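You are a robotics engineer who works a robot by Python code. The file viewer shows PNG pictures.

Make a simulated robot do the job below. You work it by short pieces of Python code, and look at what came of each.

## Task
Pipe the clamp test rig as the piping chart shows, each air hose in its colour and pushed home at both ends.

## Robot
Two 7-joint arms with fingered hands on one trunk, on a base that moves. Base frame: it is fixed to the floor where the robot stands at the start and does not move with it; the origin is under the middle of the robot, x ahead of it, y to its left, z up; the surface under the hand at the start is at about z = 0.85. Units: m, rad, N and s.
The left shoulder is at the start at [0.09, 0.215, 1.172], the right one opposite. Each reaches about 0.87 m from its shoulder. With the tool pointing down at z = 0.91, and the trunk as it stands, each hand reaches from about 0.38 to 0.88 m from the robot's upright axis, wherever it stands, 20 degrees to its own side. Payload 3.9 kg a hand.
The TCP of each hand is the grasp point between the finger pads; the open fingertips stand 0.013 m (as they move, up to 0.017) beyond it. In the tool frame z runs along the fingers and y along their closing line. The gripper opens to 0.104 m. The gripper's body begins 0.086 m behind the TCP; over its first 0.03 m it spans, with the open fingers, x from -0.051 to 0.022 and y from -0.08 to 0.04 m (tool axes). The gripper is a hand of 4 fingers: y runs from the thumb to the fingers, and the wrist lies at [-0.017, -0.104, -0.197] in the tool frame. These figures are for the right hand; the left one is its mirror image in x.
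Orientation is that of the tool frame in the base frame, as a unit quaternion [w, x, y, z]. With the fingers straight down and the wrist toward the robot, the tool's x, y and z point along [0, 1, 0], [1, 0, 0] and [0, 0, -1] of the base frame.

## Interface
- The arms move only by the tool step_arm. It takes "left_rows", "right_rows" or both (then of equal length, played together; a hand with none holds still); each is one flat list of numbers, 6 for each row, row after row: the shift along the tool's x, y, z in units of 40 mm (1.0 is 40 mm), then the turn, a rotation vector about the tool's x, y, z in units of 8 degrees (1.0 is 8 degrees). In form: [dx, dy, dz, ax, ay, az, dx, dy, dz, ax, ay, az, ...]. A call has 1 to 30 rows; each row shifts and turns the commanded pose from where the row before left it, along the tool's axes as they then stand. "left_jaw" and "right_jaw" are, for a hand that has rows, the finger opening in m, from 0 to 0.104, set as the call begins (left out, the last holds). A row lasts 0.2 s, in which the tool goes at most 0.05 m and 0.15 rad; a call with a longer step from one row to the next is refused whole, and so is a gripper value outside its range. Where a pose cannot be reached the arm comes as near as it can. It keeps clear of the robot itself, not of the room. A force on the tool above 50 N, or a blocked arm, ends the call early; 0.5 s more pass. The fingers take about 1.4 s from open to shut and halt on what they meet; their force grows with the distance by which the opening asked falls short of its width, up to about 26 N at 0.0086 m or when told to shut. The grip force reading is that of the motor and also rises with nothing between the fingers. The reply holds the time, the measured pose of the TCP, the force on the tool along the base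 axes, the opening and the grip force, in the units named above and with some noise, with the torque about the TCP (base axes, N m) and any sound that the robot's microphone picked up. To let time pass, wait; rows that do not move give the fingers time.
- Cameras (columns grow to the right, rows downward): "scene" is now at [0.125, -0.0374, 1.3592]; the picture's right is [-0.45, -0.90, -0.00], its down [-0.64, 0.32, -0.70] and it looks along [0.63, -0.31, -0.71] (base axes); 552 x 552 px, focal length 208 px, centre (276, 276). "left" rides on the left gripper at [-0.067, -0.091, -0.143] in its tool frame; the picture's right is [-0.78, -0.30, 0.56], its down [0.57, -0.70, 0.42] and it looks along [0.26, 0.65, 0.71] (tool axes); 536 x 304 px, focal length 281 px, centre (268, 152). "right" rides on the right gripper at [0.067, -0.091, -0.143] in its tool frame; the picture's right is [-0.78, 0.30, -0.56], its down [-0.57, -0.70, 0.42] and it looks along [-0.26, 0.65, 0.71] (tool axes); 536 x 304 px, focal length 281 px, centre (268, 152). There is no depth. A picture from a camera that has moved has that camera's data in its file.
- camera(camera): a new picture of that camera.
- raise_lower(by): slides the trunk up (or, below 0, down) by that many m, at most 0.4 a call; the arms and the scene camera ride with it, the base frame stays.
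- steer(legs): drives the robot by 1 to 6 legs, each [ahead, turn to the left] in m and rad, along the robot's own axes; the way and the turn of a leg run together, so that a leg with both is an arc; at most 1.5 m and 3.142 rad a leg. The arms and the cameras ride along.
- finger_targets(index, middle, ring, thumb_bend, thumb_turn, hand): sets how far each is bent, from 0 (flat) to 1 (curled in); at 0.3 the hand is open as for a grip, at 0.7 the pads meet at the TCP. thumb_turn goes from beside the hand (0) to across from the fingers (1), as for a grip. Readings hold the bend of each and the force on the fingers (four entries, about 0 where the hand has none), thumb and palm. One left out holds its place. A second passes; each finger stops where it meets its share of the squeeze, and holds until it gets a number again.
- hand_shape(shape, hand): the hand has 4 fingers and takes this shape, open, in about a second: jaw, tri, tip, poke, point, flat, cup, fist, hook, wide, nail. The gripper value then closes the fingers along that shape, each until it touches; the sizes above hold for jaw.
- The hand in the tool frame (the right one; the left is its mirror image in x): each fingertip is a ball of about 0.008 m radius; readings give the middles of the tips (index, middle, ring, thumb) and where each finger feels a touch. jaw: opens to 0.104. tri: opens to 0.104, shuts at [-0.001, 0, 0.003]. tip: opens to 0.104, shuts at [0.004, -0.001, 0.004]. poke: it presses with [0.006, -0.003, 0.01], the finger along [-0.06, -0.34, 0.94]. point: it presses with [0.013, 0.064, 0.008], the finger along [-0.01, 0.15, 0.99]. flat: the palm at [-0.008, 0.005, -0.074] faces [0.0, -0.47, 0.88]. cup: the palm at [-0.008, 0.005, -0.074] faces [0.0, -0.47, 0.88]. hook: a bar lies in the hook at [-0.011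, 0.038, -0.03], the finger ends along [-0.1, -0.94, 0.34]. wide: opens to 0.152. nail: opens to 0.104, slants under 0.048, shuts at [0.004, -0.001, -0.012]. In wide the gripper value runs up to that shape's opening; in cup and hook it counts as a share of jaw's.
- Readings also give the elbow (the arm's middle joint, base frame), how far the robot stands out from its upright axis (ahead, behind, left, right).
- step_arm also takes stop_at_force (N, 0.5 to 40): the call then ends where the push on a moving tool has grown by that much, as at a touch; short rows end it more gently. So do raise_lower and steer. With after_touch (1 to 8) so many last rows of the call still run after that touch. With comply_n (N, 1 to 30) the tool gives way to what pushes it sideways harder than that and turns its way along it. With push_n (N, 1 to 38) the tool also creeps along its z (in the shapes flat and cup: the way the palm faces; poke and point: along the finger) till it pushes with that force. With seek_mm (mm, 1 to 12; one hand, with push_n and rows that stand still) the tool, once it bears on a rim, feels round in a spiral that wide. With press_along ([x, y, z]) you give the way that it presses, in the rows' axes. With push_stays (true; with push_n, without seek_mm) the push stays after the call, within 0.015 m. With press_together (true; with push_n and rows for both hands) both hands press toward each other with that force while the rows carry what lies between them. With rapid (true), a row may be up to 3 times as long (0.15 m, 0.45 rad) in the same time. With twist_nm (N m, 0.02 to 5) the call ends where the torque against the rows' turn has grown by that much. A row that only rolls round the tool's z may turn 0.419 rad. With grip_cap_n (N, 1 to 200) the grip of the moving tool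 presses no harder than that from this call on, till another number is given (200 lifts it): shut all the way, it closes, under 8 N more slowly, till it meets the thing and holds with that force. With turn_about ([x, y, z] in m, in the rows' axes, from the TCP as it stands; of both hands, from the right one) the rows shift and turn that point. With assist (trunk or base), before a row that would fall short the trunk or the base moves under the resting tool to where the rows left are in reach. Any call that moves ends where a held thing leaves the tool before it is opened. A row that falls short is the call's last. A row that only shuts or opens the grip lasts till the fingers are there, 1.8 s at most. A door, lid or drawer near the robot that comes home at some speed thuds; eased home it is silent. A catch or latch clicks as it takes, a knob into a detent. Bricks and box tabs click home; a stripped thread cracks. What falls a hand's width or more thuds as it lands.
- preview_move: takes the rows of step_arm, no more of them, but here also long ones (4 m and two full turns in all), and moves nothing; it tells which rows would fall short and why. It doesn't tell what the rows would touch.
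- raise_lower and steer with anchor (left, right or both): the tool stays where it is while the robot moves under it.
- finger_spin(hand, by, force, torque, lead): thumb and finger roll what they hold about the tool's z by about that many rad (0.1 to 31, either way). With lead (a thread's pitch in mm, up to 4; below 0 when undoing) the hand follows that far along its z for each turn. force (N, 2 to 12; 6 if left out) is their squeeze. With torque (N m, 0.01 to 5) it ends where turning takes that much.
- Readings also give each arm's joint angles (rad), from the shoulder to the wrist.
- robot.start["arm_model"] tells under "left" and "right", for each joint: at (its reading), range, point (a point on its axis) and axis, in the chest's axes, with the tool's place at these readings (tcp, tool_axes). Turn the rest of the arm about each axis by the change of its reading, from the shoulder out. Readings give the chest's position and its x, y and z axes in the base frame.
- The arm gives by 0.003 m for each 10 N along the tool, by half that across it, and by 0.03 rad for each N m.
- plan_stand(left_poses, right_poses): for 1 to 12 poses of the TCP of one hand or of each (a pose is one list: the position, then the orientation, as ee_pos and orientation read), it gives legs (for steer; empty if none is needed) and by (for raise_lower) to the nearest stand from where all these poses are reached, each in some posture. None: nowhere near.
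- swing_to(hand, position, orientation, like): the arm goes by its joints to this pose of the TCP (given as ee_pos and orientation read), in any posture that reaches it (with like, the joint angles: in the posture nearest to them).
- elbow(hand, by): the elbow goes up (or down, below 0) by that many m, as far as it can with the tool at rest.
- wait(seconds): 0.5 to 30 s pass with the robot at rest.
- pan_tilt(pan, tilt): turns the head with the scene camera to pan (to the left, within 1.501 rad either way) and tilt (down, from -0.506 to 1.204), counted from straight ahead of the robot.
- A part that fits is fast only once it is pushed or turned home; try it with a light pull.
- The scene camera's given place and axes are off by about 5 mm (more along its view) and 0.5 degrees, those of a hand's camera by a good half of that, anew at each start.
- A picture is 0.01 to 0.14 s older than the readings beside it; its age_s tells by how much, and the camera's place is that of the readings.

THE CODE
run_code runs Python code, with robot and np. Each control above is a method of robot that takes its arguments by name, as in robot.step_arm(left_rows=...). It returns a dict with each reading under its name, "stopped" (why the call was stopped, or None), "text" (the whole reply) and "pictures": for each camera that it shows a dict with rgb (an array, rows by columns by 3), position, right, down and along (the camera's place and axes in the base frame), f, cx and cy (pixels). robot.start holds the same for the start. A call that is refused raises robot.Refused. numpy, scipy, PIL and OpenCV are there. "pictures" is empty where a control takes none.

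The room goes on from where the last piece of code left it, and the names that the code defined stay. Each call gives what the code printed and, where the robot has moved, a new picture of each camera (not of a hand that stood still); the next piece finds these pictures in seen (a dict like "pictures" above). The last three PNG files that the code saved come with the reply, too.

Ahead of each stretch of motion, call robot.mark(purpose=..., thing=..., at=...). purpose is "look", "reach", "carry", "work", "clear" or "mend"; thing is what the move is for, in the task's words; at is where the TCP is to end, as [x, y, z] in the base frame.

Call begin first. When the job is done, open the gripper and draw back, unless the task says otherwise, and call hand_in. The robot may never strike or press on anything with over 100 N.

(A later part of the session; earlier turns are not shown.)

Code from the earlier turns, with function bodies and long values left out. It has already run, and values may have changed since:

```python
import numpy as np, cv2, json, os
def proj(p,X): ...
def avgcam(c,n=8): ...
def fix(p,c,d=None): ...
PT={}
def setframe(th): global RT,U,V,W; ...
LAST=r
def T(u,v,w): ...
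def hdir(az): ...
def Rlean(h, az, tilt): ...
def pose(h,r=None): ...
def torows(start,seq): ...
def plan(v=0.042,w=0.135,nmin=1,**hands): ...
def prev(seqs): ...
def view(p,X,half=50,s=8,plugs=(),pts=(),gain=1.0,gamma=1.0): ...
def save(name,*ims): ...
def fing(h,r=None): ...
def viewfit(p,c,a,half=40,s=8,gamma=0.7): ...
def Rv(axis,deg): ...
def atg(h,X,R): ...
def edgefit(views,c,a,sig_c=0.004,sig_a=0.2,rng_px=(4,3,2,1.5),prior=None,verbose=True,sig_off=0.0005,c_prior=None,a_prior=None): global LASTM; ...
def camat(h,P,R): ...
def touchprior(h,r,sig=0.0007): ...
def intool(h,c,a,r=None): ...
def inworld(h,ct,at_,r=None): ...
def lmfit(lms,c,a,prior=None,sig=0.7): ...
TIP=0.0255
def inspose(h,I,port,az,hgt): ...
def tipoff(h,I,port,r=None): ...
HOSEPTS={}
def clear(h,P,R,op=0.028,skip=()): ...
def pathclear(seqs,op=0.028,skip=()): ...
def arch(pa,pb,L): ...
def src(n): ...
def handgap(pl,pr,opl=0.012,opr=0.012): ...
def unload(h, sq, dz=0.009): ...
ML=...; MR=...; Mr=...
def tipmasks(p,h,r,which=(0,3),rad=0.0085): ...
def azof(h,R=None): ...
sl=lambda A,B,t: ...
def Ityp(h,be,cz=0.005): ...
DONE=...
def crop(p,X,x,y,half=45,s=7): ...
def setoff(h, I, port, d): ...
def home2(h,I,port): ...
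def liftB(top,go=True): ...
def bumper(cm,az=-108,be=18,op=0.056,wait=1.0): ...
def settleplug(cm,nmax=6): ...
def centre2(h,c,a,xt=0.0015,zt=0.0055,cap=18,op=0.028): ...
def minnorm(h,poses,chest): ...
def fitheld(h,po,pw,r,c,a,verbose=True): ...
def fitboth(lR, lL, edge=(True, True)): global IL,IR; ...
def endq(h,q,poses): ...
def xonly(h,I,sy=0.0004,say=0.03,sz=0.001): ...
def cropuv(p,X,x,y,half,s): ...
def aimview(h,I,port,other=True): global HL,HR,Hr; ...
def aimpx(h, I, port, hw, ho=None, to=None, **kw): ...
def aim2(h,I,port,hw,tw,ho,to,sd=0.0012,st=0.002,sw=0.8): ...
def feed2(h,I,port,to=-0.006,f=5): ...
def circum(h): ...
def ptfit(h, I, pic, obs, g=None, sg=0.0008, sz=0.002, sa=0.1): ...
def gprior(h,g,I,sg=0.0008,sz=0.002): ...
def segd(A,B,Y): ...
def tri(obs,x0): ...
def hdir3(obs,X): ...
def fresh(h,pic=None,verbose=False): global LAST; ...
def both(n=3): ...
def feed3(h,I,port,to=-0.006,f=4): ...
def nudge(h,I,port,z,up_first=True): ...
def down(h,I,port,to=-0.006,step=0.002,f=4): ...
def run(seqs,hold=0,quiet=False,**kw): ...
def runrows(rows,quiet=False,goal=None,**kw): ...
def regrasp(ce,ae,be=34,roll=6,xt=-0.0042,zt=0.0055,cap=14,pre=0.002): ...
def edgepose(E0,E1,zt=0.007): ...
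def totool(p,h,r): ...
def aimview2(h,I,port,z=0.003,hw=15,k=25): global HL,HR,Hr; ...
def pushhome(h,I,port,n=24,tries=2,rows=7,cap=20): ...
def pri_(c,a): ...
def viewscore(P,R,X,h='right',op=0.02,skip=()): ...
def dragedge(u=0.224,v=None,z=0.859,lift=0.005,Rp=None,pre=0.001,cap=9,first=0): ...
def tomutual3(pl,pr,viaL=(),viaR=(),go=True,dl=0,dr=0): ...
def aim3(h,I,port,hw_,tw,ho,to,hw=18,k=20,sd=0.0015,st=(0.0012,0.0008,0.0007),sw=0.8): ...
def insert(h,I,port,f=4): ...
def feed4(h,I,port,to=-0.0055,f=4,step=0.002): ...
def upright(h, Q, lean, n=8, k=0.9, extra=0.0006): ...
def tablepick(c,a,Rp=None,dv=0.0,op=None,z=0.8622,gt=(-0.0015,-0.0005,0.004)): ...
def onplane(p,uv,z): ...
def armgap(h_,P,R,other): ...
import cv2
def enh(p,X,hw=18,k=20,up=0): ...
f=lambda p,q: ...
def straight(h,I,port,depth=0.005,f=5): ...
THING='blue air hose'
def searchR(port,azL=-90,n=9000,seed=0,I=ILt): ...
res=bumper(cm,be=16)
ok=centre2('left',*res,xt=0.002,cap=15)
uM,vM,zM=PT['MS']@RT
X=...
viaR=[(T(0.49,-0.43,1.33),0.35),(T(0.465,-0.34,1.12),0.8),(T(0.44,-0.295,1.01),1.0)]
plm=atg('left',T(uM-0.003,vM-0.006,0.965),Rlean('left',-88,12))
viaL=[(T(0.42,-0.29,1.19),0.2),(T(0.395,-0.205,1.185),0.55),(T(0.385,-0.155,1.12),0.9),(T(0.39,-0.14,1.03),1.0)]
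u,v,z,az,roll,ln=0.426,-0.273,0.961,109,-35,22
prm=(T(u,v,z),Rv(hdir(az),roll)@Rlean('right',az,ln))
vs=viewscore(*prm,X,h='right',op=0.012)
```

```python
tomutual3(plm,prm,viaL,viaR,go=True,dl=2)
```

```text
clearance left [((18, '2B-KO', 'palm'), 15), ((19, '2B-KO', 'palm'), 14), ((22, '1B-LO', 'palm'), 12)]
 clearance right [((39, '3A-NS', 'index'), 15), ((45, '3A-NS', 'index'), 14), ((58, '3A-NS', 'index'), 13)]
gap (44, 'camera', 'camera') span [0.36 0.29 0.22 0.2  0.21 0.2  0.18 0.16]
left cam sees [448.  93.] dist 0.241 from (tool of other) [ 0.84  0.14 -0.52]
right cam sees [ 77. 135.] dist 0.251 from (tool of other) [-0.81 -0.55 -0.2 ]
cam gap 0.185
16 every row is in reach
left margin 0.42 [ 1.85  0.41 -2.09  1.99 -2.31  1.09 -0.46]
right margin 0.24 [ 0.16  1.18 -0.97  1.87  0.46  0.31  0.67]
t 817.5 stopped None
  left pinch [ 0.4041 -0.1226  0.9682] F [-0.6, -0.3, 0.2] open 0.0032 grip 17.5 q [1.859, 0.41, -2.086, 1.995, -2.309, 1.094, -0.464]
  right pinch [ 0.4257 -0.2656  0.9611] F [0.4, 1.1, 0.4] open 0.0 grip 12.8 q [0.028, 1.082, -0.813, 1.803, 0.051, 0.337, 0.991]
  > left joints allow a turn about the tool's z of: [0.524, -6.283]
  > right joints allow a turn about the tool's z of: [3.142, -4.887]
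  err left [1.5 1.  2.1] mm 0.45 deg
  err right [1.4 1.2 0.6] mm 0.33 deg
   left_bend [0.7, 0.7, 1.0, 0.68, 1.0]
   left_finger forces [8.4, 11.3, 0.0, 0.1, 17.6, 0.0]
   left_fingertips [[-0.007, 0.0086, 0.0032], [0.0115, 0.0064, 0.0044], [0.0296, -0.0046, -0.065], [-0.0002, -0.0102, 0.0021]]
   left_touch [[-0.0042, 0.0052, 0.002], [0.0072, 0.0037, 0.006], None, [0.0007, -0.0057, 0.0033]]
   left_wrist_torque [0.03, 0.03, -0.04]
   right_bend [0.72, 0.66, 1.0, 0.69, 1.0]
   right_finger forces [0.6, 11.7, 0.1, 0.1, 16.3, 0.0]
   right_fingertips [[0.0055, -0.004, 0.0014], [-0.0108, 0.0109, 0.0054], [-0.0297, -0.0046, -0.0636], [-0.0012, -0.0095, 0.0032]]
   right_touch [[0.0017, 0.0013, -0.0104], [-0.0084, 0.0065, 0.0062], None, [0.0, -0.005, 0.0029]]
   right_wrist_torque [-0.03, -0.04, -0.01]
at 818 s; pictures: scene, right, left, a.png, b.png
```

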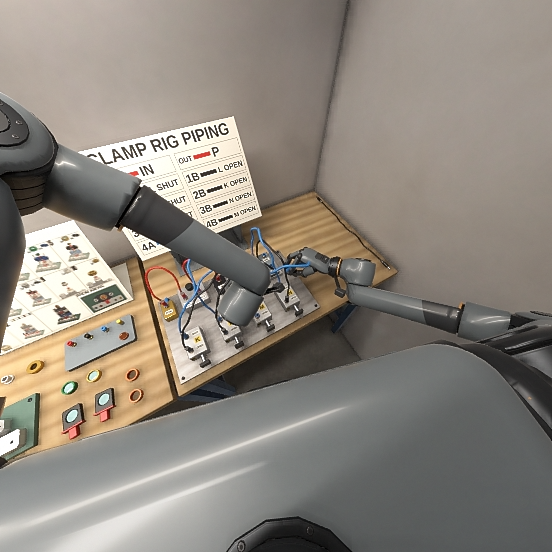

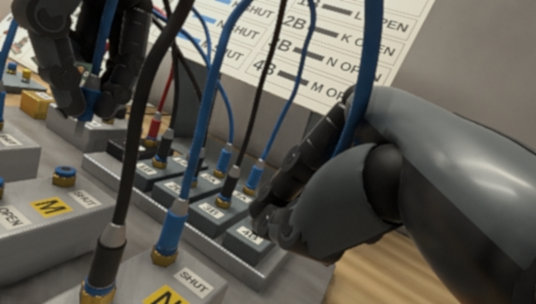

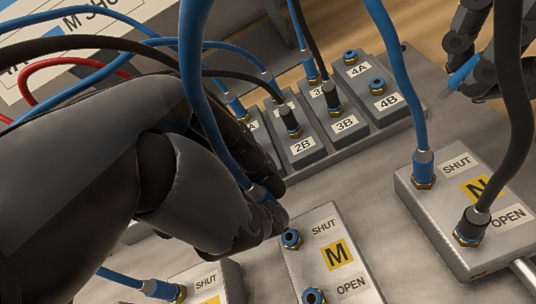

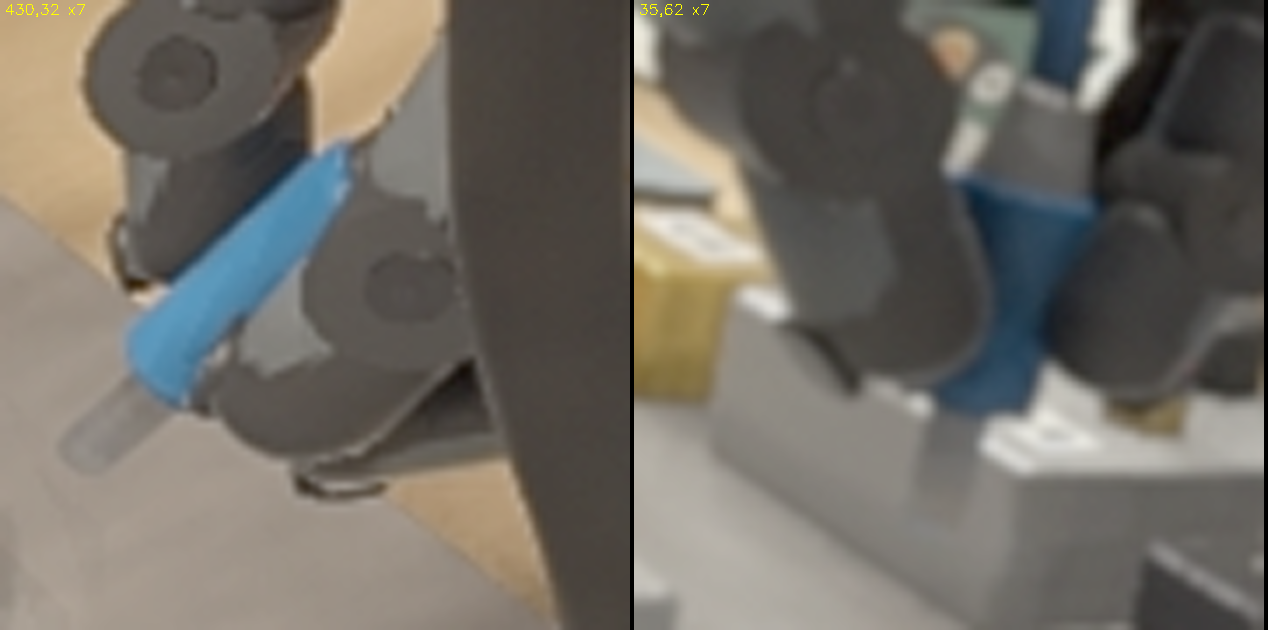

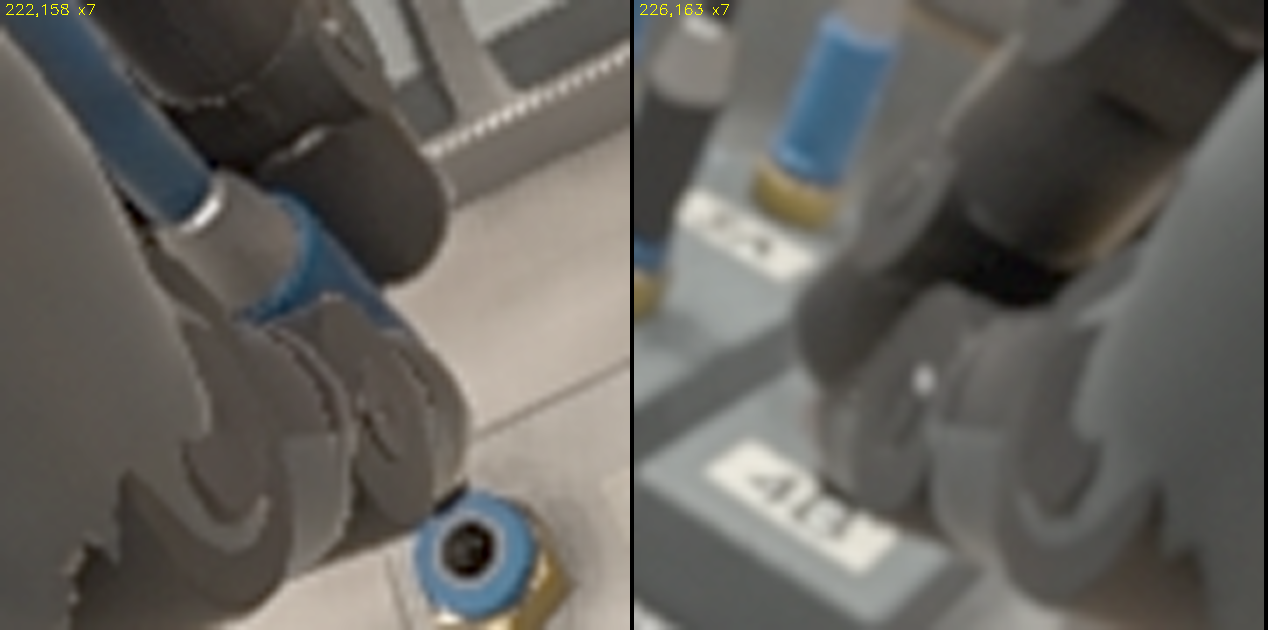

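```python
P,R=pose('right');tips=[P+R@np.array(t) for t in LAST['right_fingertips']]
im=view(ML,P,60,8,gamma=0.6);o=np.floor(proj(ML,P))-60
for nm,t in zip('imrt',tips):
    q=((proj(ML,t)-o)*8).astype(int);cv2.putText(im,nm,tuple(int(v) for v in q),0,0.8,(0,255,0),2);cv2.drawMarker(im,tuple(int(v) for v in q),(0,255,0),cv2.MARKER_CROSS,9,1)
for nm,e in zip('xyz',R.T):
    a_,b_=[((proj(ML,x)-o)*8).astype(int) for x in(P,P+0.02*e)];cv2.line(im,tuple(int(v) for v in a_),tuple(int(v) for v in b_),(255,0,0),1);cv2.putText(im,nm,tuple(int(v) for v in b_),0,0.8,(255,0,0),2)
save('a.png',im)
SC=fix(avgcam('scene',3),'scene');save('b.png',view(SC,P,60,8,gamma=0.8))
print(R.T@(ML['position']-P))
```

```text
[ 0.202   0.0334 -0.1018]
at 818 s; pictures: a.png, b.png
```

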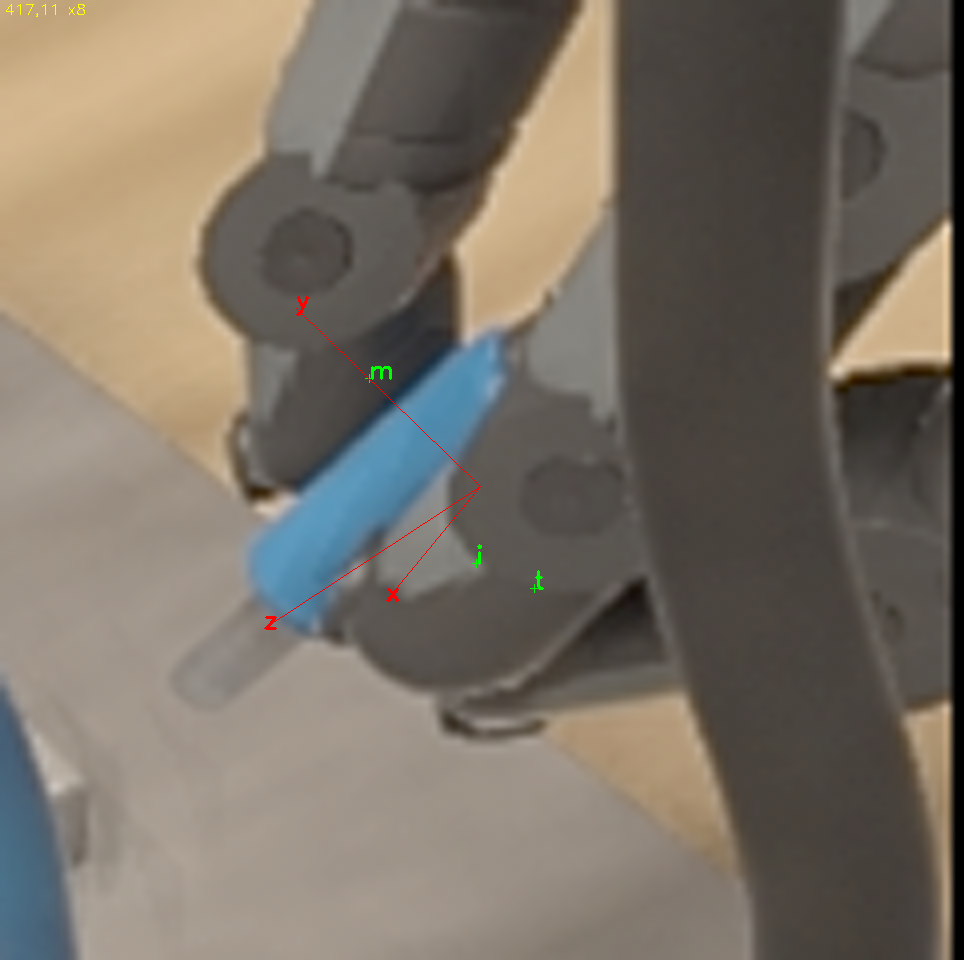

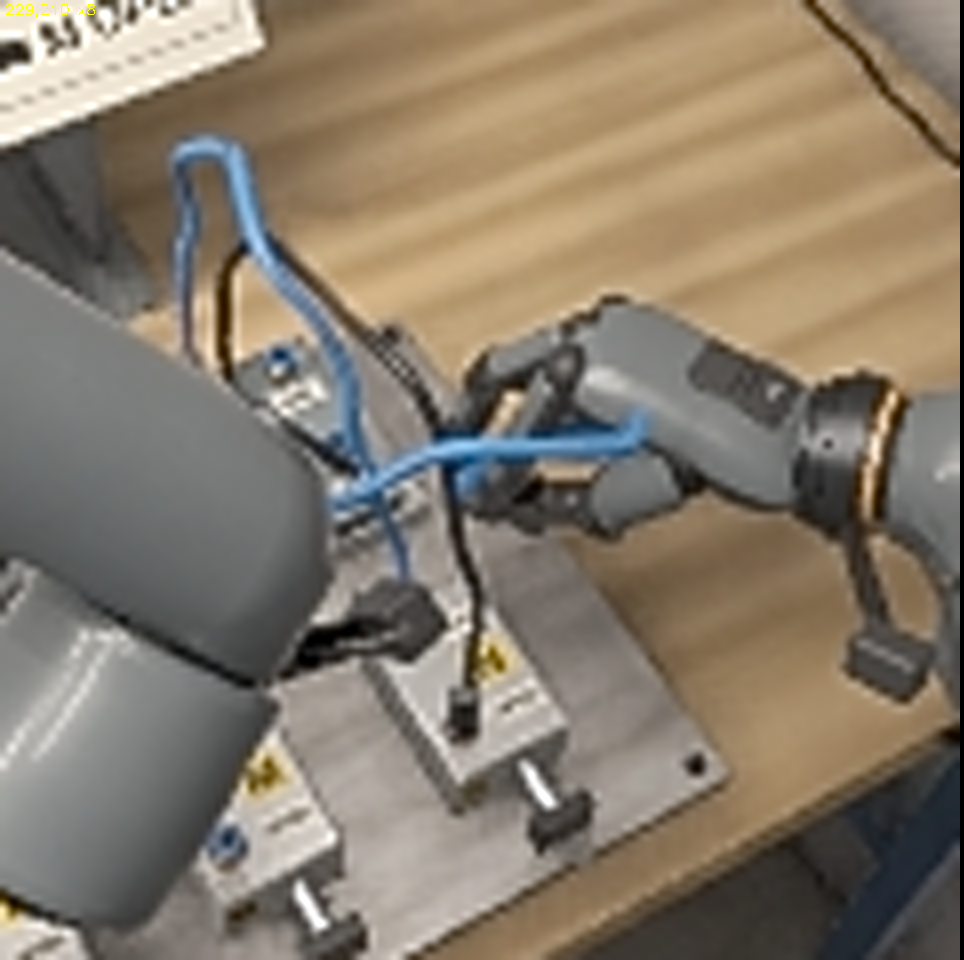

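```python
fitboth(((85,452),None,None,None),((942,515),(1047,95),(1022,200),(182,205)),edge=(False,True))
P,R=pose('right');X0=P-0.005*W
lm=[(ML,0.025,crop(ML,X0,85,452)),(ML,0.012,crop(ML,X0,163,372)),(ML,-0.012,crop(ML,X0,352,178))]
pts=[P+R@np.array(LAST['right_touch'][i]) for i in(1,3)]
pri=lambda c,a:[(np.linalg.norm(np.cross(X-c,a))-0.0060)/0.001 for X in pts]+list((R.T@(np.cross(np.cross(a,(pts[0]+pts[1])/2-c),a)))/0.0012)
c,a=lmfit(lm,P+R@np.array([-0.004,0.001,0.006]),R[:,2],prior=pri,sig=0.8);IR=intool('right',c,a);print(IR)
c2,a2=edgefit([(ML,['sl','st','front','tip'],tipmasks(ML,'right',Mr,(0,),0.009),1)],c,a,sig_c=0.0015,sig_a=0.2,sig_off=0.0004,rng_px=(2,1.5,1.2),prior=pri);print(intool('right',c2,a2))
save('c.png',viewfit(ML,c2,a2,40,7),view(MR,PT['MS'],14,20,pts=[PT['MS']],gamma=0.7),view(ML,PT['MS'],14,20,pts=[PT['MS']],gamma=0.7))
```

```text
lm res [-0.  -0.   0.3 -0.3 -0.2 -0.6  0.  -0.2  0.7  0.6]
right lm (array([-0.0038,  0.0009,  0.0052]), array([ 0.0003, -0.102 ,  0.9948])) tip [-0.0038 -0.0017  0.0305]
right (array([-0.0038,  0.0009,  0.0052]), array([ 0.0003, -0.102 ,  0.9948])) tip [-0.0038 -0.0017  0.0305]
lm res [-0.1  0.5 -3.4  2.   0.7 -3.   0.9  0.4  0.7  0.1  0.3  0.1 -0.7  2.2 -1.8]
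left lm (array([0.0021, 0.0048, 0.0021]), array([ 0.1386, -0.0569,  0.9887])) tip [0.0056 0.0033 0.0273]
fit n 46 rms 0.61 sd mm [0.4 0.5 0.5] deg [1.2 0.3] off [[0.3, 0.0, -0.1], [-0.3, 0.3, 0.0]]
left (array([0.0034, 0.006 , 0.0022]), array([ 0.2594, -0.0172,  0.9656])) tip [0.0101 0.0055 0.0269]
lm res [-0.3  0.6  1.1 -0.3  0.7  1.2  0.2  0.4  0.3 -0.1  0.4  0.2  3.  -0.8 -1.9 -0.4]
(array([-0.0033,  0.0029,  0.0062]), array([-0.0395, -0.1941,  0.9802]))
fit n 39 rms 0.45 sd mm [0.5 0.5 0.7] deg [0.8 1.3] off [[-0.1, -0.2, -0.0]]
(array([-0.0038,  0.0017,  0.005 ]), array([ 0.0822, -0.1394,  0.9868]))
at 818 s; pictures: a.png, b.png, c.png
```

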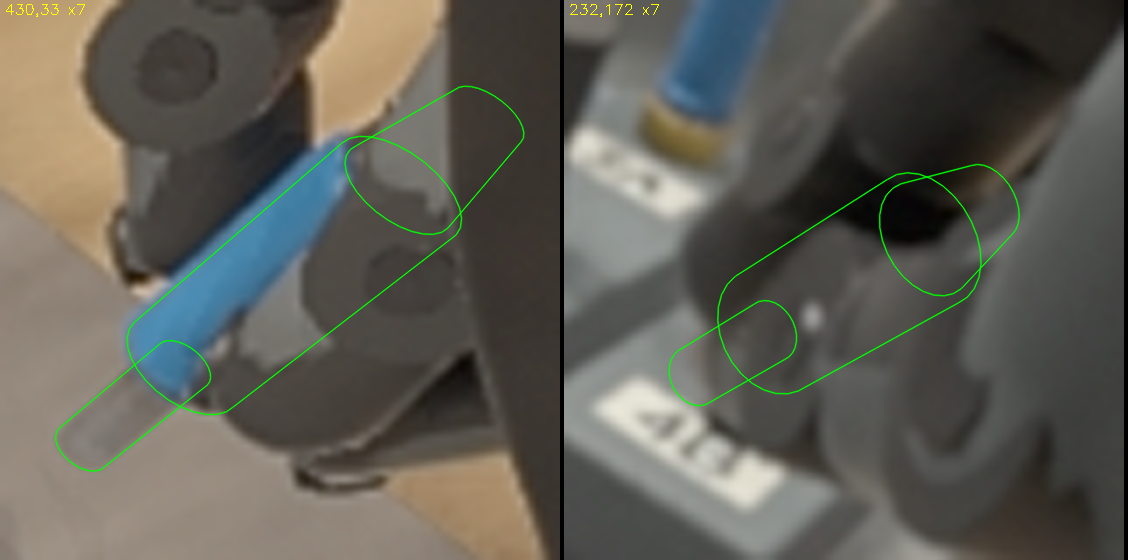

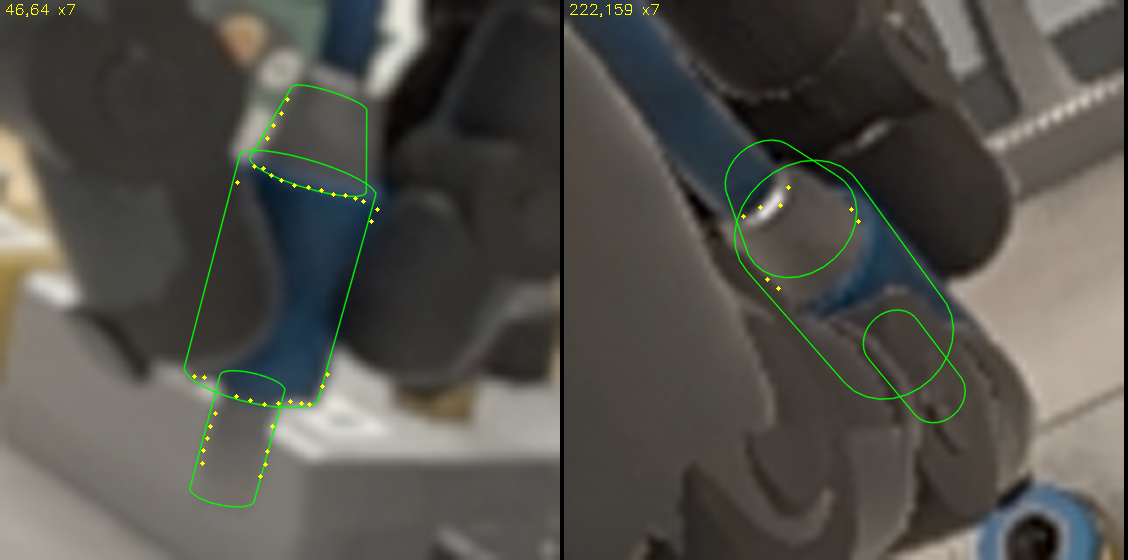

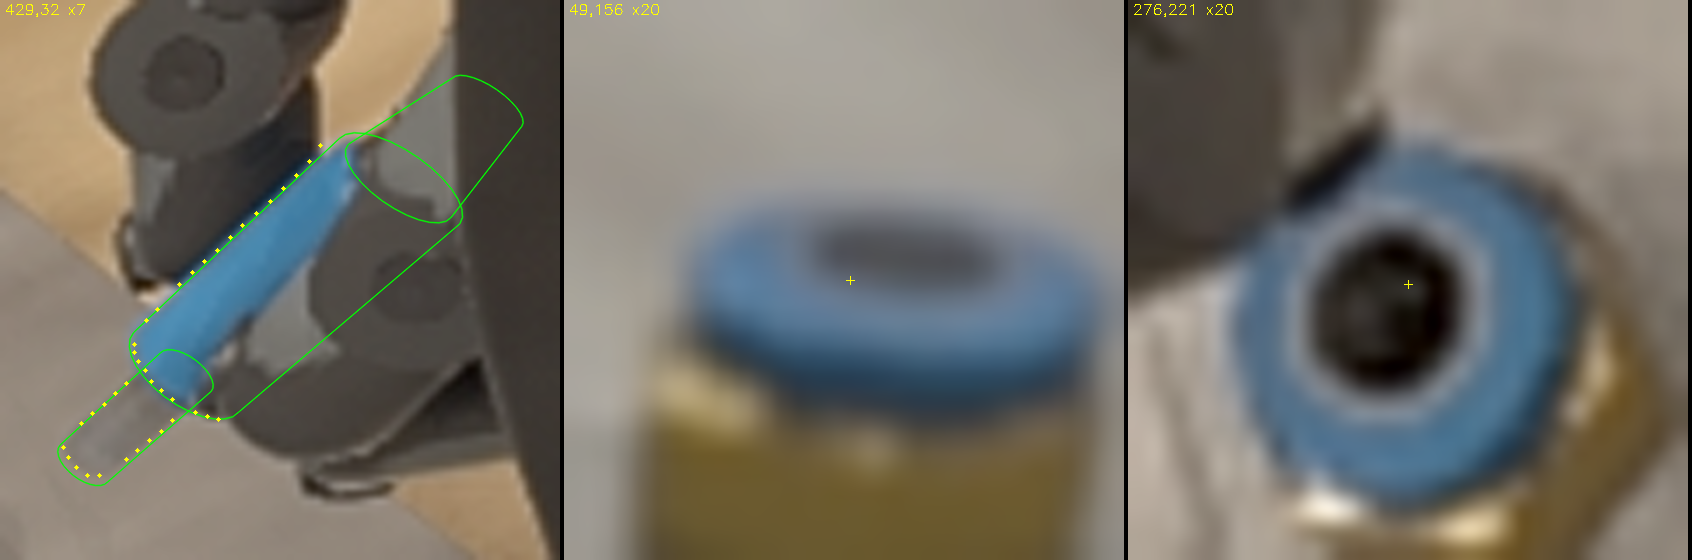

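```python
IRb=intool('right',c2,a2)
X_=PT['MS']
uvL=np.floor(proj(ML,X_))-14+np.array([1386-1128,310])/20;uvR=np.floor(proj(MR,X_))-14+np.array([904-564,256])/20
Xn=onplane(ML,uvL,X_[2]+0.0005);print('shift',((Xn-X_)@RT*1e3).round(1))
off=uvR-proj(MR,Xn);print('right offset',off.round(1))
MRs=dict(MR,cx=MR['cx']+off[0],cy=MR['cy']+off[1])
P,R=pose('left');X0=P-0.005*W
lm=[(MRs,0.025,crop(MR,X0,942-634,515)),(MRs,-0.0205,crop(MR,X0,1047-634,95)),(ML,-0.0205,crop(ML,P,182,205))]
tp=touchprior('left',Mr,0.002)
c,a=lmfit(lm,*inworld('left',*Ityp('left',15),Mr),prior=tp,sig=0.7);print(intool('left',c,a))
c,a=fitheld('left',MRs,ML,Mr,c,a);IL=intool('left',c,a);print(IL,(IL[0]+IL[1]*TIP).round(4))
save('a.png',viewfit(MRs,c,a,40,7),viewfit(ML,c,a,40,7))
```

```text
shift [-0.8  1.1  0.5]
right offset [ 4.4 -0.2]
lm res [-0.1  0.2 -0.3 -0.1  0.1 -0.2  0.2  0.1  0.9  0.1  0.4  0.2  0.   0.6]
(array([0.0013, 0.0018, 0.0014]), array([ 0.0851, -0.1275,  0.9882]))
fit n 56 rms 0.67 sd mm [0.4 0.6 0.4] deg [2.  0.4] off [[0.2, 0.1, -0.0], [-0.1, 0.2, 0.0]]
(array([0.0012, 0.0014, 0.0017]), array([ 0.1229, -0.1574,  0.9799])) [ 0.0043 -0.0026  0.0267]
at 818 s; pictures: a.png
```

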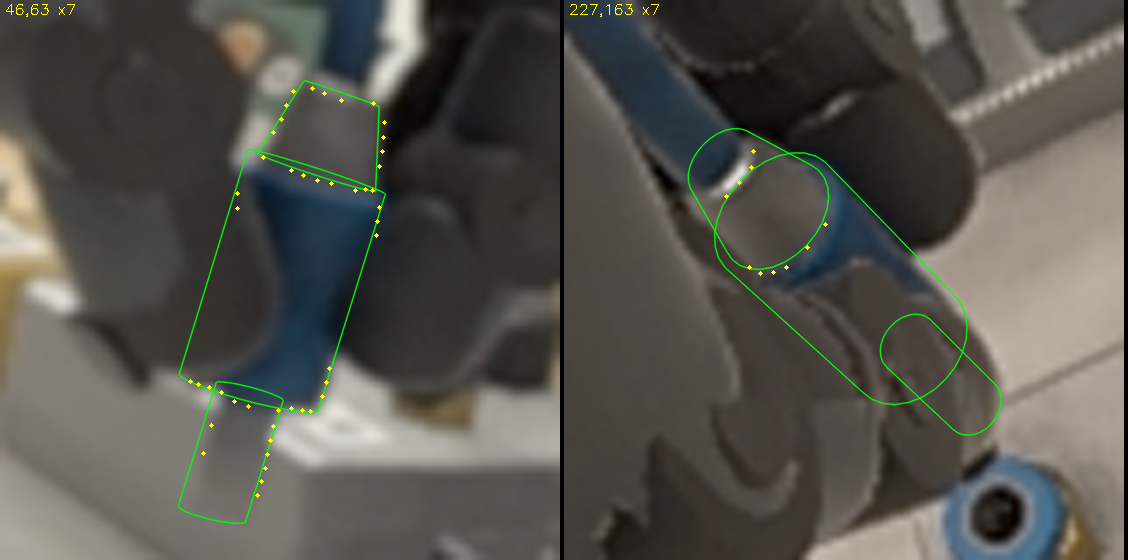

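```python
dM=Xn-X_;PT['MS']=PT['MS']+dM;PT['MO']=PT['MO']+dM
for az in(-95,-90,-85):
    P,R=inspose('left',IL,'MS',az,0.004);P2,R2=inspose('left',IL,'MS',az,-0.015)
    print(az,clear('left',P,R,0.014,skip=('MS',))[:2],clear('left',P2,R2,0.021,skip=('MS',))[:2],handgap((P2,R2),pose('right')))
P,R=inspose('left',IL,'MS',-90,0.004)
robot.mark(purpose="carry",thing=THING,at=[float(x) for x in P])
s=plan(v=0.012,w=0.07,left=[(P,R)],nmin=3)
r=prev(s)
if 'every row' in r['text']:
    r=run(s,hold=1,stop_at_force=6)
    aimview2('left',IL,'MS',hw=18,k=20);fing('right')
```

```text
-95 [(25, 'MO', 'thumb'), (26, '1B-LO', 'palm')] [(8, 'M', 'thumb'), (11, 'MO', 'thumb')] (123, 'camera', 'camera')
-90 [(25, 'MO', 'thumb'), (27, 'M', 'thumb')] [(8, 'M', 'thumb'), (11, 'MO', 'thumb')] (113, 'camera', 'camera')
-85 [(26, 'MO', 'thumb'), (27, 'M', 'thumb')] [(8, 'M', 'thumb'), (11, 'MO', 'thumb')] (103, 'camera', 'camera')
5 rows: every row is in reach
left fingertips at the last pose, as now bent (base frame): [[0.426, -0.008, 0.943], [0.421, 0.009, 0.94], [0.392, 0.029, 1.003], [0.406, -0.006, 0.94]]
t 819.3 stopped None
  left pinch [ 0.4022 -0.1176  0.9411] F [0.4, -0.7, 1.3] open 0.0032 grip 17.7 q [1.801, 0.229, -2.126, 1.922, -2.374, 1.29, -0.41]
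  > left joints allow a turn about the tool's z of: [0.698, -4.538]
  err left [ 1.1 -0.7 -1.6] mm 0.29 deg
tipoff [ 1.2 -0.7  2.4] a [ 0. -0. -1.]
own port at [377. 370.] model tip at [344. 295.] crop px/mm u,v,z [[-8.0, -23.0], [-25.0, 14.0], [-13.0, -13.0]]
other port at [362. 378.] model tip at [419. 314.] crop px/mm u,v,z [[27.0, -4.0], [-15.0, -11.0], [4.0, -23.0]]
   right_bend [0.72, 0.66, 1.0, 0.69, 1.0]
   right_finger forces [0.8, 11.7, 0.0, 0.0, 16.3, 0.0]
   right_fingertips [[0.0055, -0.004, 0.0014], [-0.0108, 0.0109, 0.0054], [-0.0297, -0.0046, -0.0636], [-0.0012, -0.0095, 0.0032]]
   right_touch [[0.0019, 0.0018, -0.0096], [-0.0085, 0.0075, 0.0058], None, [0.0, -0.005, 0.0036]]
   right_wrist_torque [-0.02, 0.04, -0.01]
at 819 s; pictures: scene, left, a.png, b.png
```

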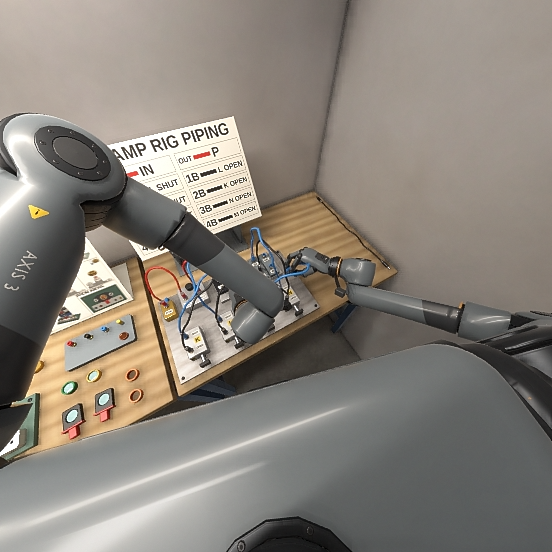

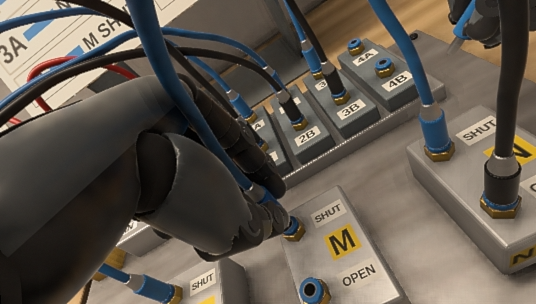

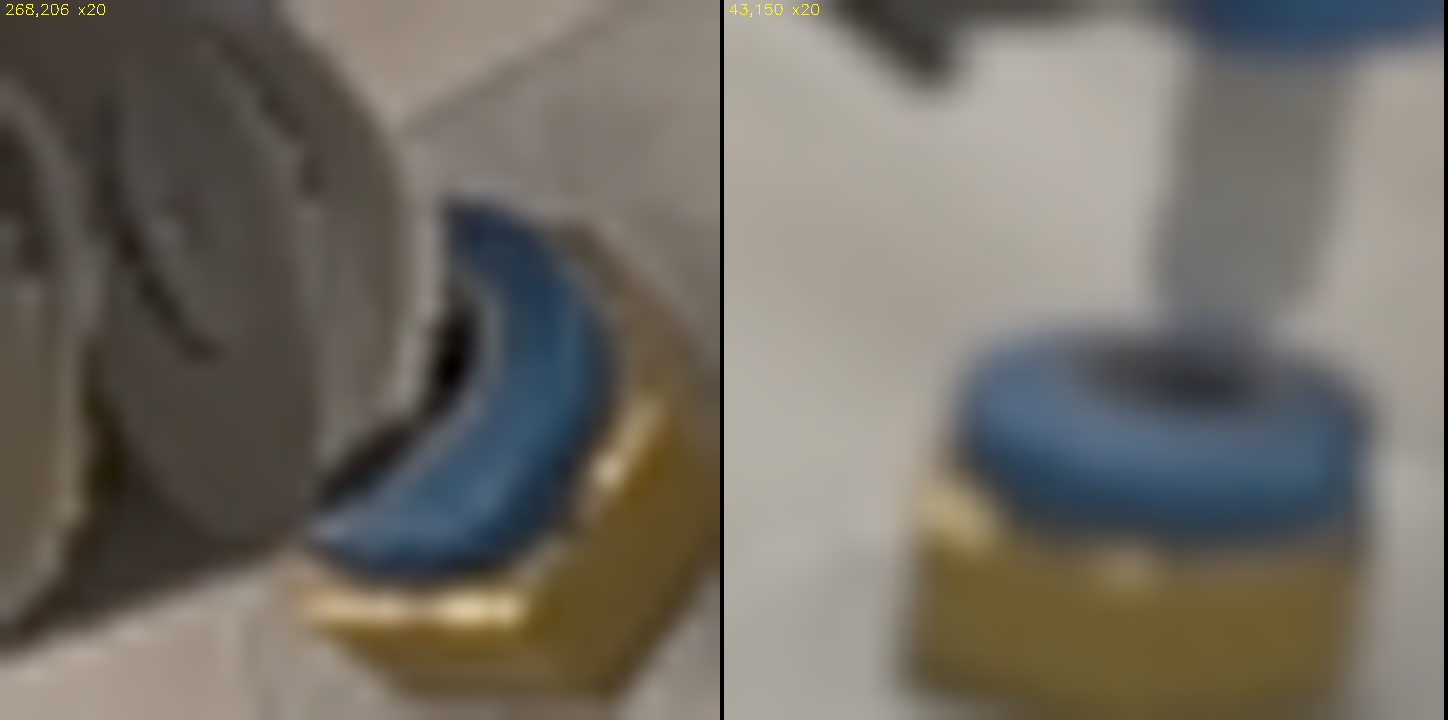

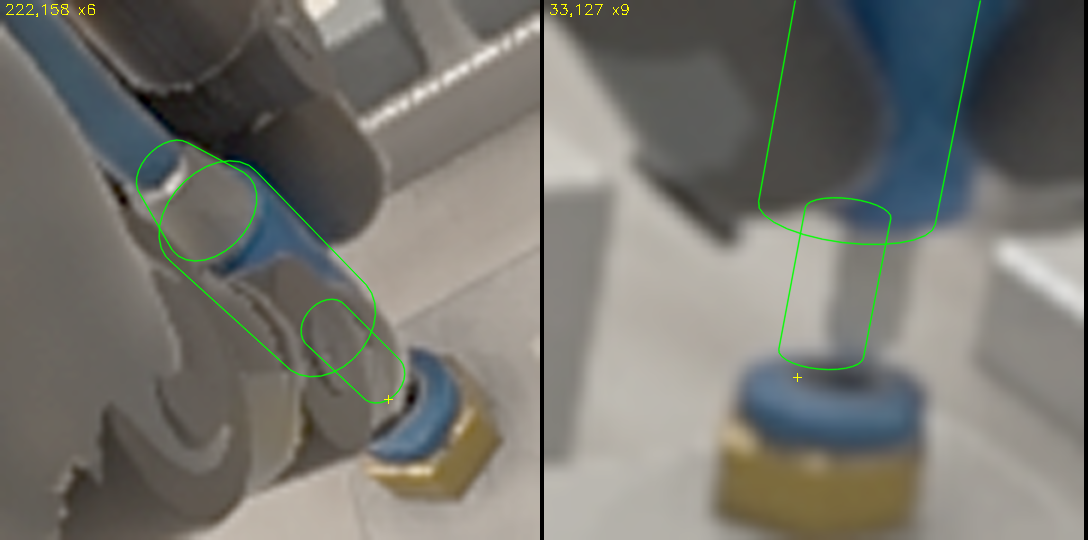

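```python
d,mx=aim3('left',IL,'MS',(390,370),None,(451,378),(508,312));print(mx)
if mx<2:
    IL=setoff('left',IL,'MS',d)
    ok=insert('left',IL,'MS');print(ok,tipoff('left',IL,'MS'))
    aimview2('left',IL,'MS',hw=18,k=20);fing('right')
```

```text
aim3: tip-port [ 1.4 -0.3  2.4] port shift [-0.2 -0.4 -0. ] tip shift (tool) [-0.1 -0.   0.1] res [-0.1 -0.  -0.  -0.1]
0.2983770344397333
left feed [ 0.4 -0.1 -3.2] [-0.6 -0.8  3.4] 
t 822.2 stopped None
  left pinch [ 0.4009 -0.1176  0.9229] F [-0.6, -0.3, 22.1] open 0.0034 grip 20.8 q [1.754, 0.19, -2.147, 1.873, -2.405, 1.297, -0.393]
  > left joints allow a turn about the tool's z of: [0.698, -4.538]
  > heard: snap
press [  0.6  -1.2 -14.7] [-0.7 -0.1 22.1]
True [  1.2   0.  -13.1]
tipoff [  1.2   0.  -13.1] a [ 0.01 -0.   -1.  ]
own port at [369. 368.] model tip at [534. 515.] crop px/mm u,v,z [[-7.0, -24.0], [-26.0, 14.0], [-15.0, -14.0]]
other port at [366. 378.] model tip at [339. 651.] crop px/mm u,v,z [[27.0, -4.0], [-15.0, -11.0], [5.0, -23.0]]
   right_bend [0.72, 0.66, 1.0, 0.69, 1.0]
   right_finger forces [0.8, 11.6, 0.1, 0.0, 16.1, 0.0]
   right_fingertips [[0.0055, -0.004, 0.0014], [-0.0108, 0.0109, 0.0054], [-0.0297, -0.0046, -0.0636], [-0.0012, -0.0095, 0.0032]]
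   right_touch [[0.0018, 0.0024, -0.009], [-0.0081, 0.0066, 0.0061], None, [-0.0002, -0.0051, 0.0026]]
   right_wrist_torque [0.03, -0.02, -0.01]
at 822 s; pictures: scene, left, a.png, b.png
```

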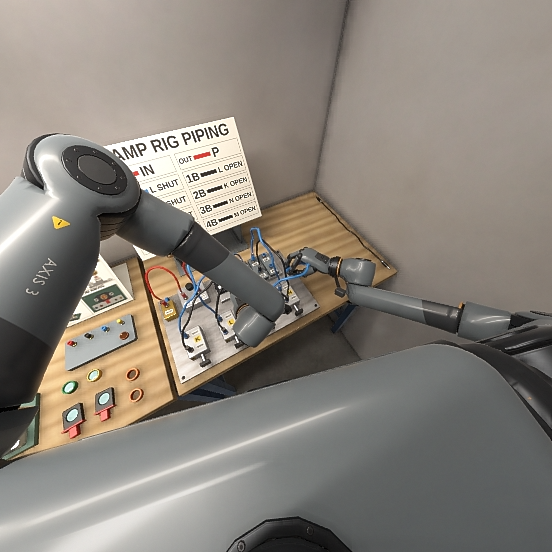

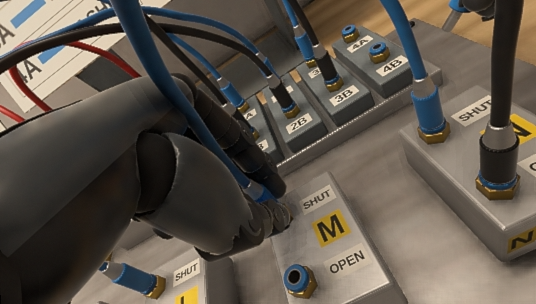

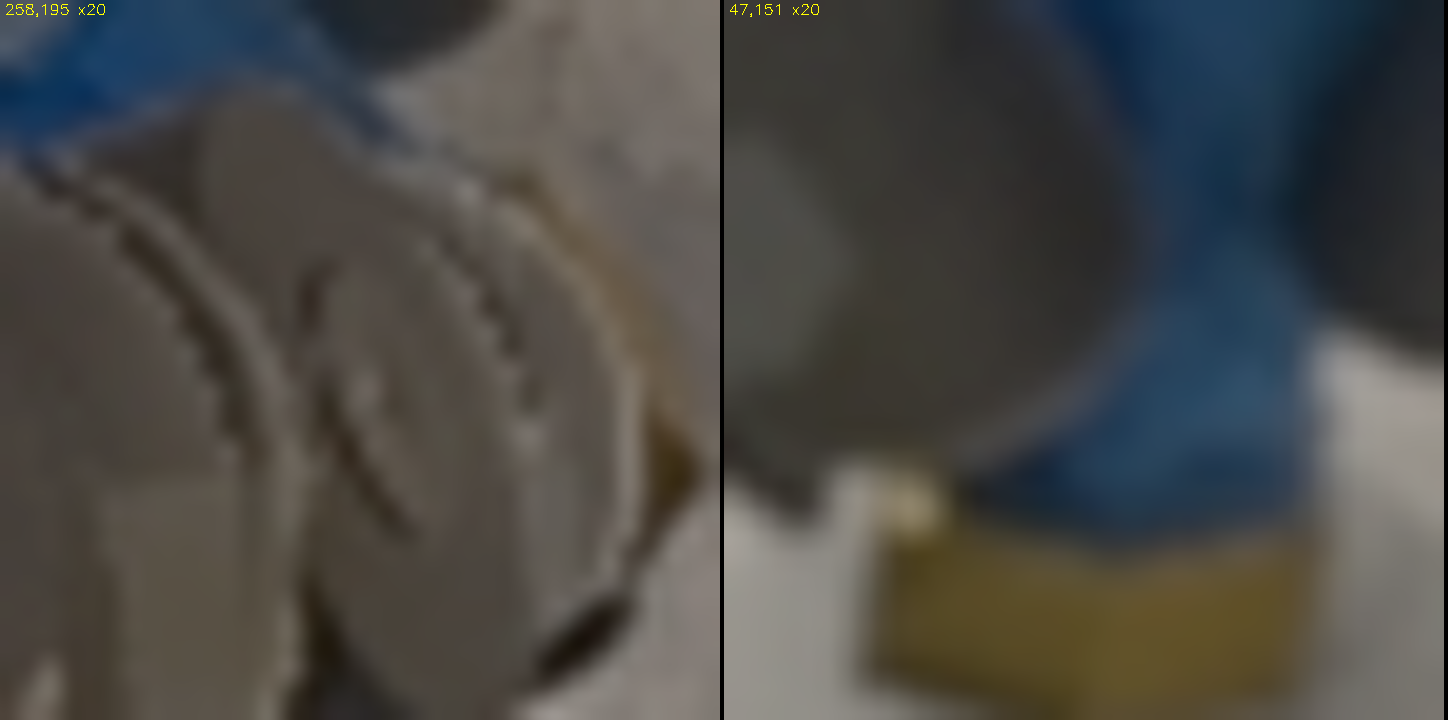

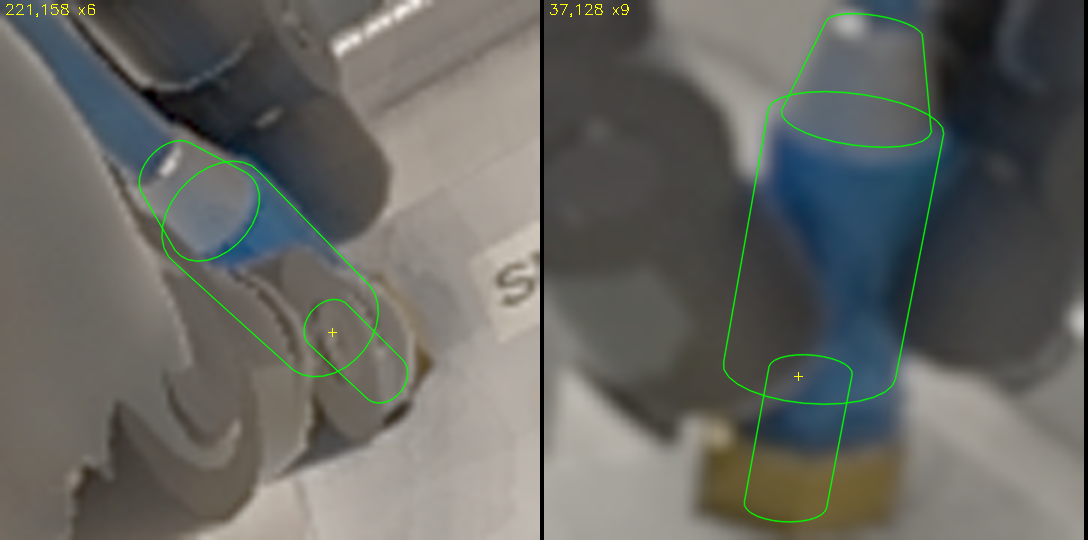

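```python
HOSEPTS['4A-MS']=arch('4A','MS',0.47)
IR=(np.array([-0.0038,0.0015,0.0052]),np.array([0.04,-0.15,0.988]));IR=(IR[0],IR[1]/np.linalg.norm(IR[1]))
for az in(115,120,125,130,135):
    P,R=inspose('right',IR,'4A',az,0.005);P2,R2=inspose('right',IR,'4A',az,-0.015)
    print(az,clear('right',P,R,0.012,skip=('4A','4A-MS'))[:2],clear('right',P2,R2,0.021,skip=('4A','4A-MS'))[:2])
prh=inspose('right',IR,'4A',128,0.006)
def searchL(port,prh,n=12000,seed=0,box=((0.33,0.46),(-0.13,-0.05),(0.94,1.03)),azr=(-105,-55),rr=(-10,30),skip=(),minc=10):
    rng=np.random.default_rng(seed);X=[PT[port],PT[port]+0.018*W,PT[port]+0.035*W];out=[]
    for i in range(n):
        u,v,z=[rng.uniform(*b) for b in box];az,roll,ln=rng.uniform(*azr),rng.uniform(*rr),rng.uniform(0,28)
        R=Rv(hdir(az),roll)@Rlean('left',az,ln);P=T(u,v,z)
        vs=viewscore(P,R,X,h='left',op=0.021,skip=skip)
        if vs is None or vs[0]<0.003 or vs[1]<0.003: continue
        o=camat('left',P,R)['position']
        pl_=min(segd(o,X[0]+(o-X[0])*0.05,PT[k]+np.outer(np.linspace(-0.005,0.035,9),W)).min()-0.007 for k in DONE)
        if pl_<0.003: continue
        cl=clear('left',P,R,0.021)
        if cl[0][0]<minc: continue
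        dv=X[0]-o;dist=np.linalg.norm(dv);el=np.rad2deg(np.arcsin(-dv[2]/dist));azv=np.rad2deg(np.arctan2((dv@RT)[1],(dv@RT)[0]))
        out.append((round(el),round(float(dist),3),round(azv),round(u,3),round(v,3),round(z,3),round(az),round(roll),round(ln),cl[0],round(vs[1]*1e3),round(pl_*1e3),np.round(vs[2][0]).tolist(),handgap((P,R),prh,0.021)[0]))
    out.sort(key=lambda o:o[0]*0.5+o[1]*200);print(len(out))
    for o in out[:20]: print(o)
    return out
oL=searchL('4A',prh)
print(camat('left',*pose('left'))['position']@RT,np.linalg.norm(camat('left',*pose('left'))['position']-PT['4A']))
```

```text
115 [(-21, '3A-NS', 'camera'), (16, '3A', 'index')] [(-18, '3A-NS', 'camera'), (10, 'manifold', 'thumb')]
120 [(-10, '3A-NS', 'camera'), (15, '3A', 'index')] [(-10, '3A-NS', 'camera'), (10, 'manifold', 'thumb')]
125 [(2, '3A-NS', 'camera'), (14, '3A', 'index')] [(2, '3A-NS', 'camera'), (9, '3A', 'index')]
130 [(10, '3A-NS', 'index'), (13, '3A', 'index')] [(7, '3A', 'index'), (9, '3A-NS', 'index')]
135 [(9, '3A-NS', 'index'), (13, '3A', 'index')] [(6, '3A', 'index'), (7, '3A-NS', 'index')]
1294
(27, 0.31, -19, 0.426, -0.077, 0.944, -72, 22, 10, (10, 'MS', 'thumb'), 19, 18, [480.0, 59.0], 111)
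(24, 0.329, -20, 0.425, -0.078, 0.956, -79, 28, 11, (10, '1B-LO', 'palm'), 17, 17, [460.0, 86.0], 137)
(28, 0.319, -17, 0.422, -0.076, 0.966, -73, 26, 7, (15, '1B-LO', 'palm'), 18, 20, [493.0, 73.0], 112)
(21, 0.345, -4, 0.356, -0.117, 0.942, -59, 28, 11, (12, 'MS', 'index'), 3, 16, [471.0, 60.0], 129)
(27, 0.331, -12, 0.396, -0.083, 0.97, -69, 26, 5, (17, 'MS', 'thumb'), 6, 25, [497.0, 64.0], 119)
(23, 0.342, -17, 0.405, -0.078, 0.961, -85, 27, 1, (16, '1B-LO', 'palm'), 20, 20, [437.0, 54.0], 135)
(26, 0.336, -13, 0.393, -0.083, 0.965, -61, 27, 16, (15, 'MS', 'thumb'), 8, 25, [513.0, 99.0], 126)
(24, 0.342, -2, 0.363, -0.121, 0.962, -58, 30, 10, (10, '4A-MS', 'index'), 10, 26, [484.0, 79.0], 116)
(22, 0.349, -20, 0.404, -0.084, 0.946, -90, 24, 5, (13, '4A-MS', 'index'), 17, 17, [399.0, 58.0], 140)
(30, 0.33, -18, 0.424, -0.08, 0.976, -84, 22, 1, (15, '1B-LO', 'palm'), 19, 19, [449.0, 64.0], 119)
(22, 0.352, -13, 0.369, -0.073, 0.951, -61, 28, 15, (21, '1B-LO', 'ring'), 9, 23, [517.0, 70.0], 151)
(30, 0.333, -17, 0.42, -0.083, 0.978, -84, 21, 1, (14, '4A-MS', 'thumb'), 19, 20, [441.0, 61.0], 119)
(27, 0.341, -15, 0.404, -0.083, 0.98, -81, 26, 0, (16, '1B-LO', 'palm'), 12, 23, [458.0, 63.0], 126)
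(30, 0.334, -12, 0.404, -0.084, 0.994, -70, 28, 4, (14, '4A-MS', 'thumb'), 4, 26, [510.0, 90.0], 113)
(24, 0.349, -17, 0.391, -0.084, 0.95, -77, 22, 10, (12, '1B-LO', 'palm'), 19, 20, [436.0, 59.0], 146)
(31, 0.333, -17, 0.423, -0.082, 0.985, -82, 22, 2, (14, '1B-LO', 'palm'), 19, 20, [455.0, 71.0], 117)
(27, 0.343, -19, 0.412, -0.081, 0.968, -83, 24, 6, (13, '1B-LO', 'palm'), 19, 18, [436.0, 75.0], 138)
(23, 0.356, -16, 0.381, -0.081, 0.952, -79, 24, 6, (13, 'MS', 'index'), 16, 22, [435.0, 49.0], 145)
(26, 0.349, -12, 0.384, -0.082, 0.977, -74, 27, 2, (17, '4A-MS', 'index'), 6, 25, [479.0, 58.0], 134)
(21, 0.363, -11, 0.362, -0.091, 0.952, -65, 29, 15, (17, '4A-MS', 'index'), 3, 16, [472.0, 81.0], 154)
[ 0.2868 -0.1584  1.0556] 0.3281378047093547
at 822 s; pictures: none, as the robot has not moved
```

```python
pv=(T(0.412,-0.078,0.958),Rv(hdir(-81),24)@Rlean('left',-81,6))
prh=inspose('right',IR,'4A',130,0.006)
Pl,Rl=pose('left');Pr,Rr=pose('right');e=hdir(azof('left'))
wL=[(Pl+0.015*W-0.008*e,Rl),(Pl+0.027*W-0.032*e,sl(Rl,pv[1],0.3)),pv]
wR=[(T(0.47,-0.295,0.985),sl(Rr,prh[1],0.45)),(T(0.55,-0.268,0.982),sl(Rr,prh[1],0.95)),(prh[0]+0.012*W,prh[1]),prh]
sq=plan(left=wL,right=wR,v=0.026)
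pathclear({'left':sq['left']},0.021,skip=('MS','4A-MS'));pathclear({'right':sq['right']},0.012,skip=('4A','4A-MS'))
print('gap',min(handgap(a,b) for a,b in zip(sq['left'],sq['right'])),clear('left',*pv,0.021),viewscore(*pv,[PT['4A'],PT['4A']+0.04*W],h='left'))
rows={'left':unload('left',sq['left'],0.008),'right':torows(pose('right'),[pose('right')]+sq['right'])}
r=robot.preview_move(**{h+'_rows':[float(v) for v in x] for h,x in rows.items()});print(len(rows['left'])//6,r['text'])
for h in sq: q,m=endq(h,np.array(LAST[h+'_joint angles']),sq[h]);print(h,q.round(2),round(m,2))
```

```text
clearance left [((9, '1B-LO', 'palm'), 4), ((9, '1B-LO', 'palm'), 5), ((11, '1B-LO', 'palm'), 6)]
 clearance right [((10, '3A-NS', 'index'), 8), ((10, '3A-NS', 'index'), 9), ((17, '3A-NS', 'index'), 7)]
gap (115, 'camera', 'camera') [(15, '1B-LO', 'palm'), (15, 'MS', 'thumb'), (19, '4A-MS', 'thumb')] (np.float64(0.04018765387449875), np.float64(0.01887952678102392), [array([446.1555,  61.1502]), array([433.4552,  23.5745])])
11 every row is in reach
left fingertips at the last pose, as now bent (base frame): [[0.429, 0.028, 0.957], [0.421, 0.045, 0.954], [0.376, 0.053, 1.01], [0.41, 0.027, 0.95]]
right fingertips at the last pose, as now bent (base frame): [[0.602, -0.088, 0.942], [0.625, -0.085, 0.94], [0.624, -0.115, 1.007], [0.605, -0.096, 0.939]]
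left [ 1.76  0.12 -2.16  1.89 -2.34  1.62 -0.27] 0.39
right [ 1.22  0.92 -1.89  1.44 -0.13  0.1   1.55] 0.66
at 822 s; pictures: scene
```

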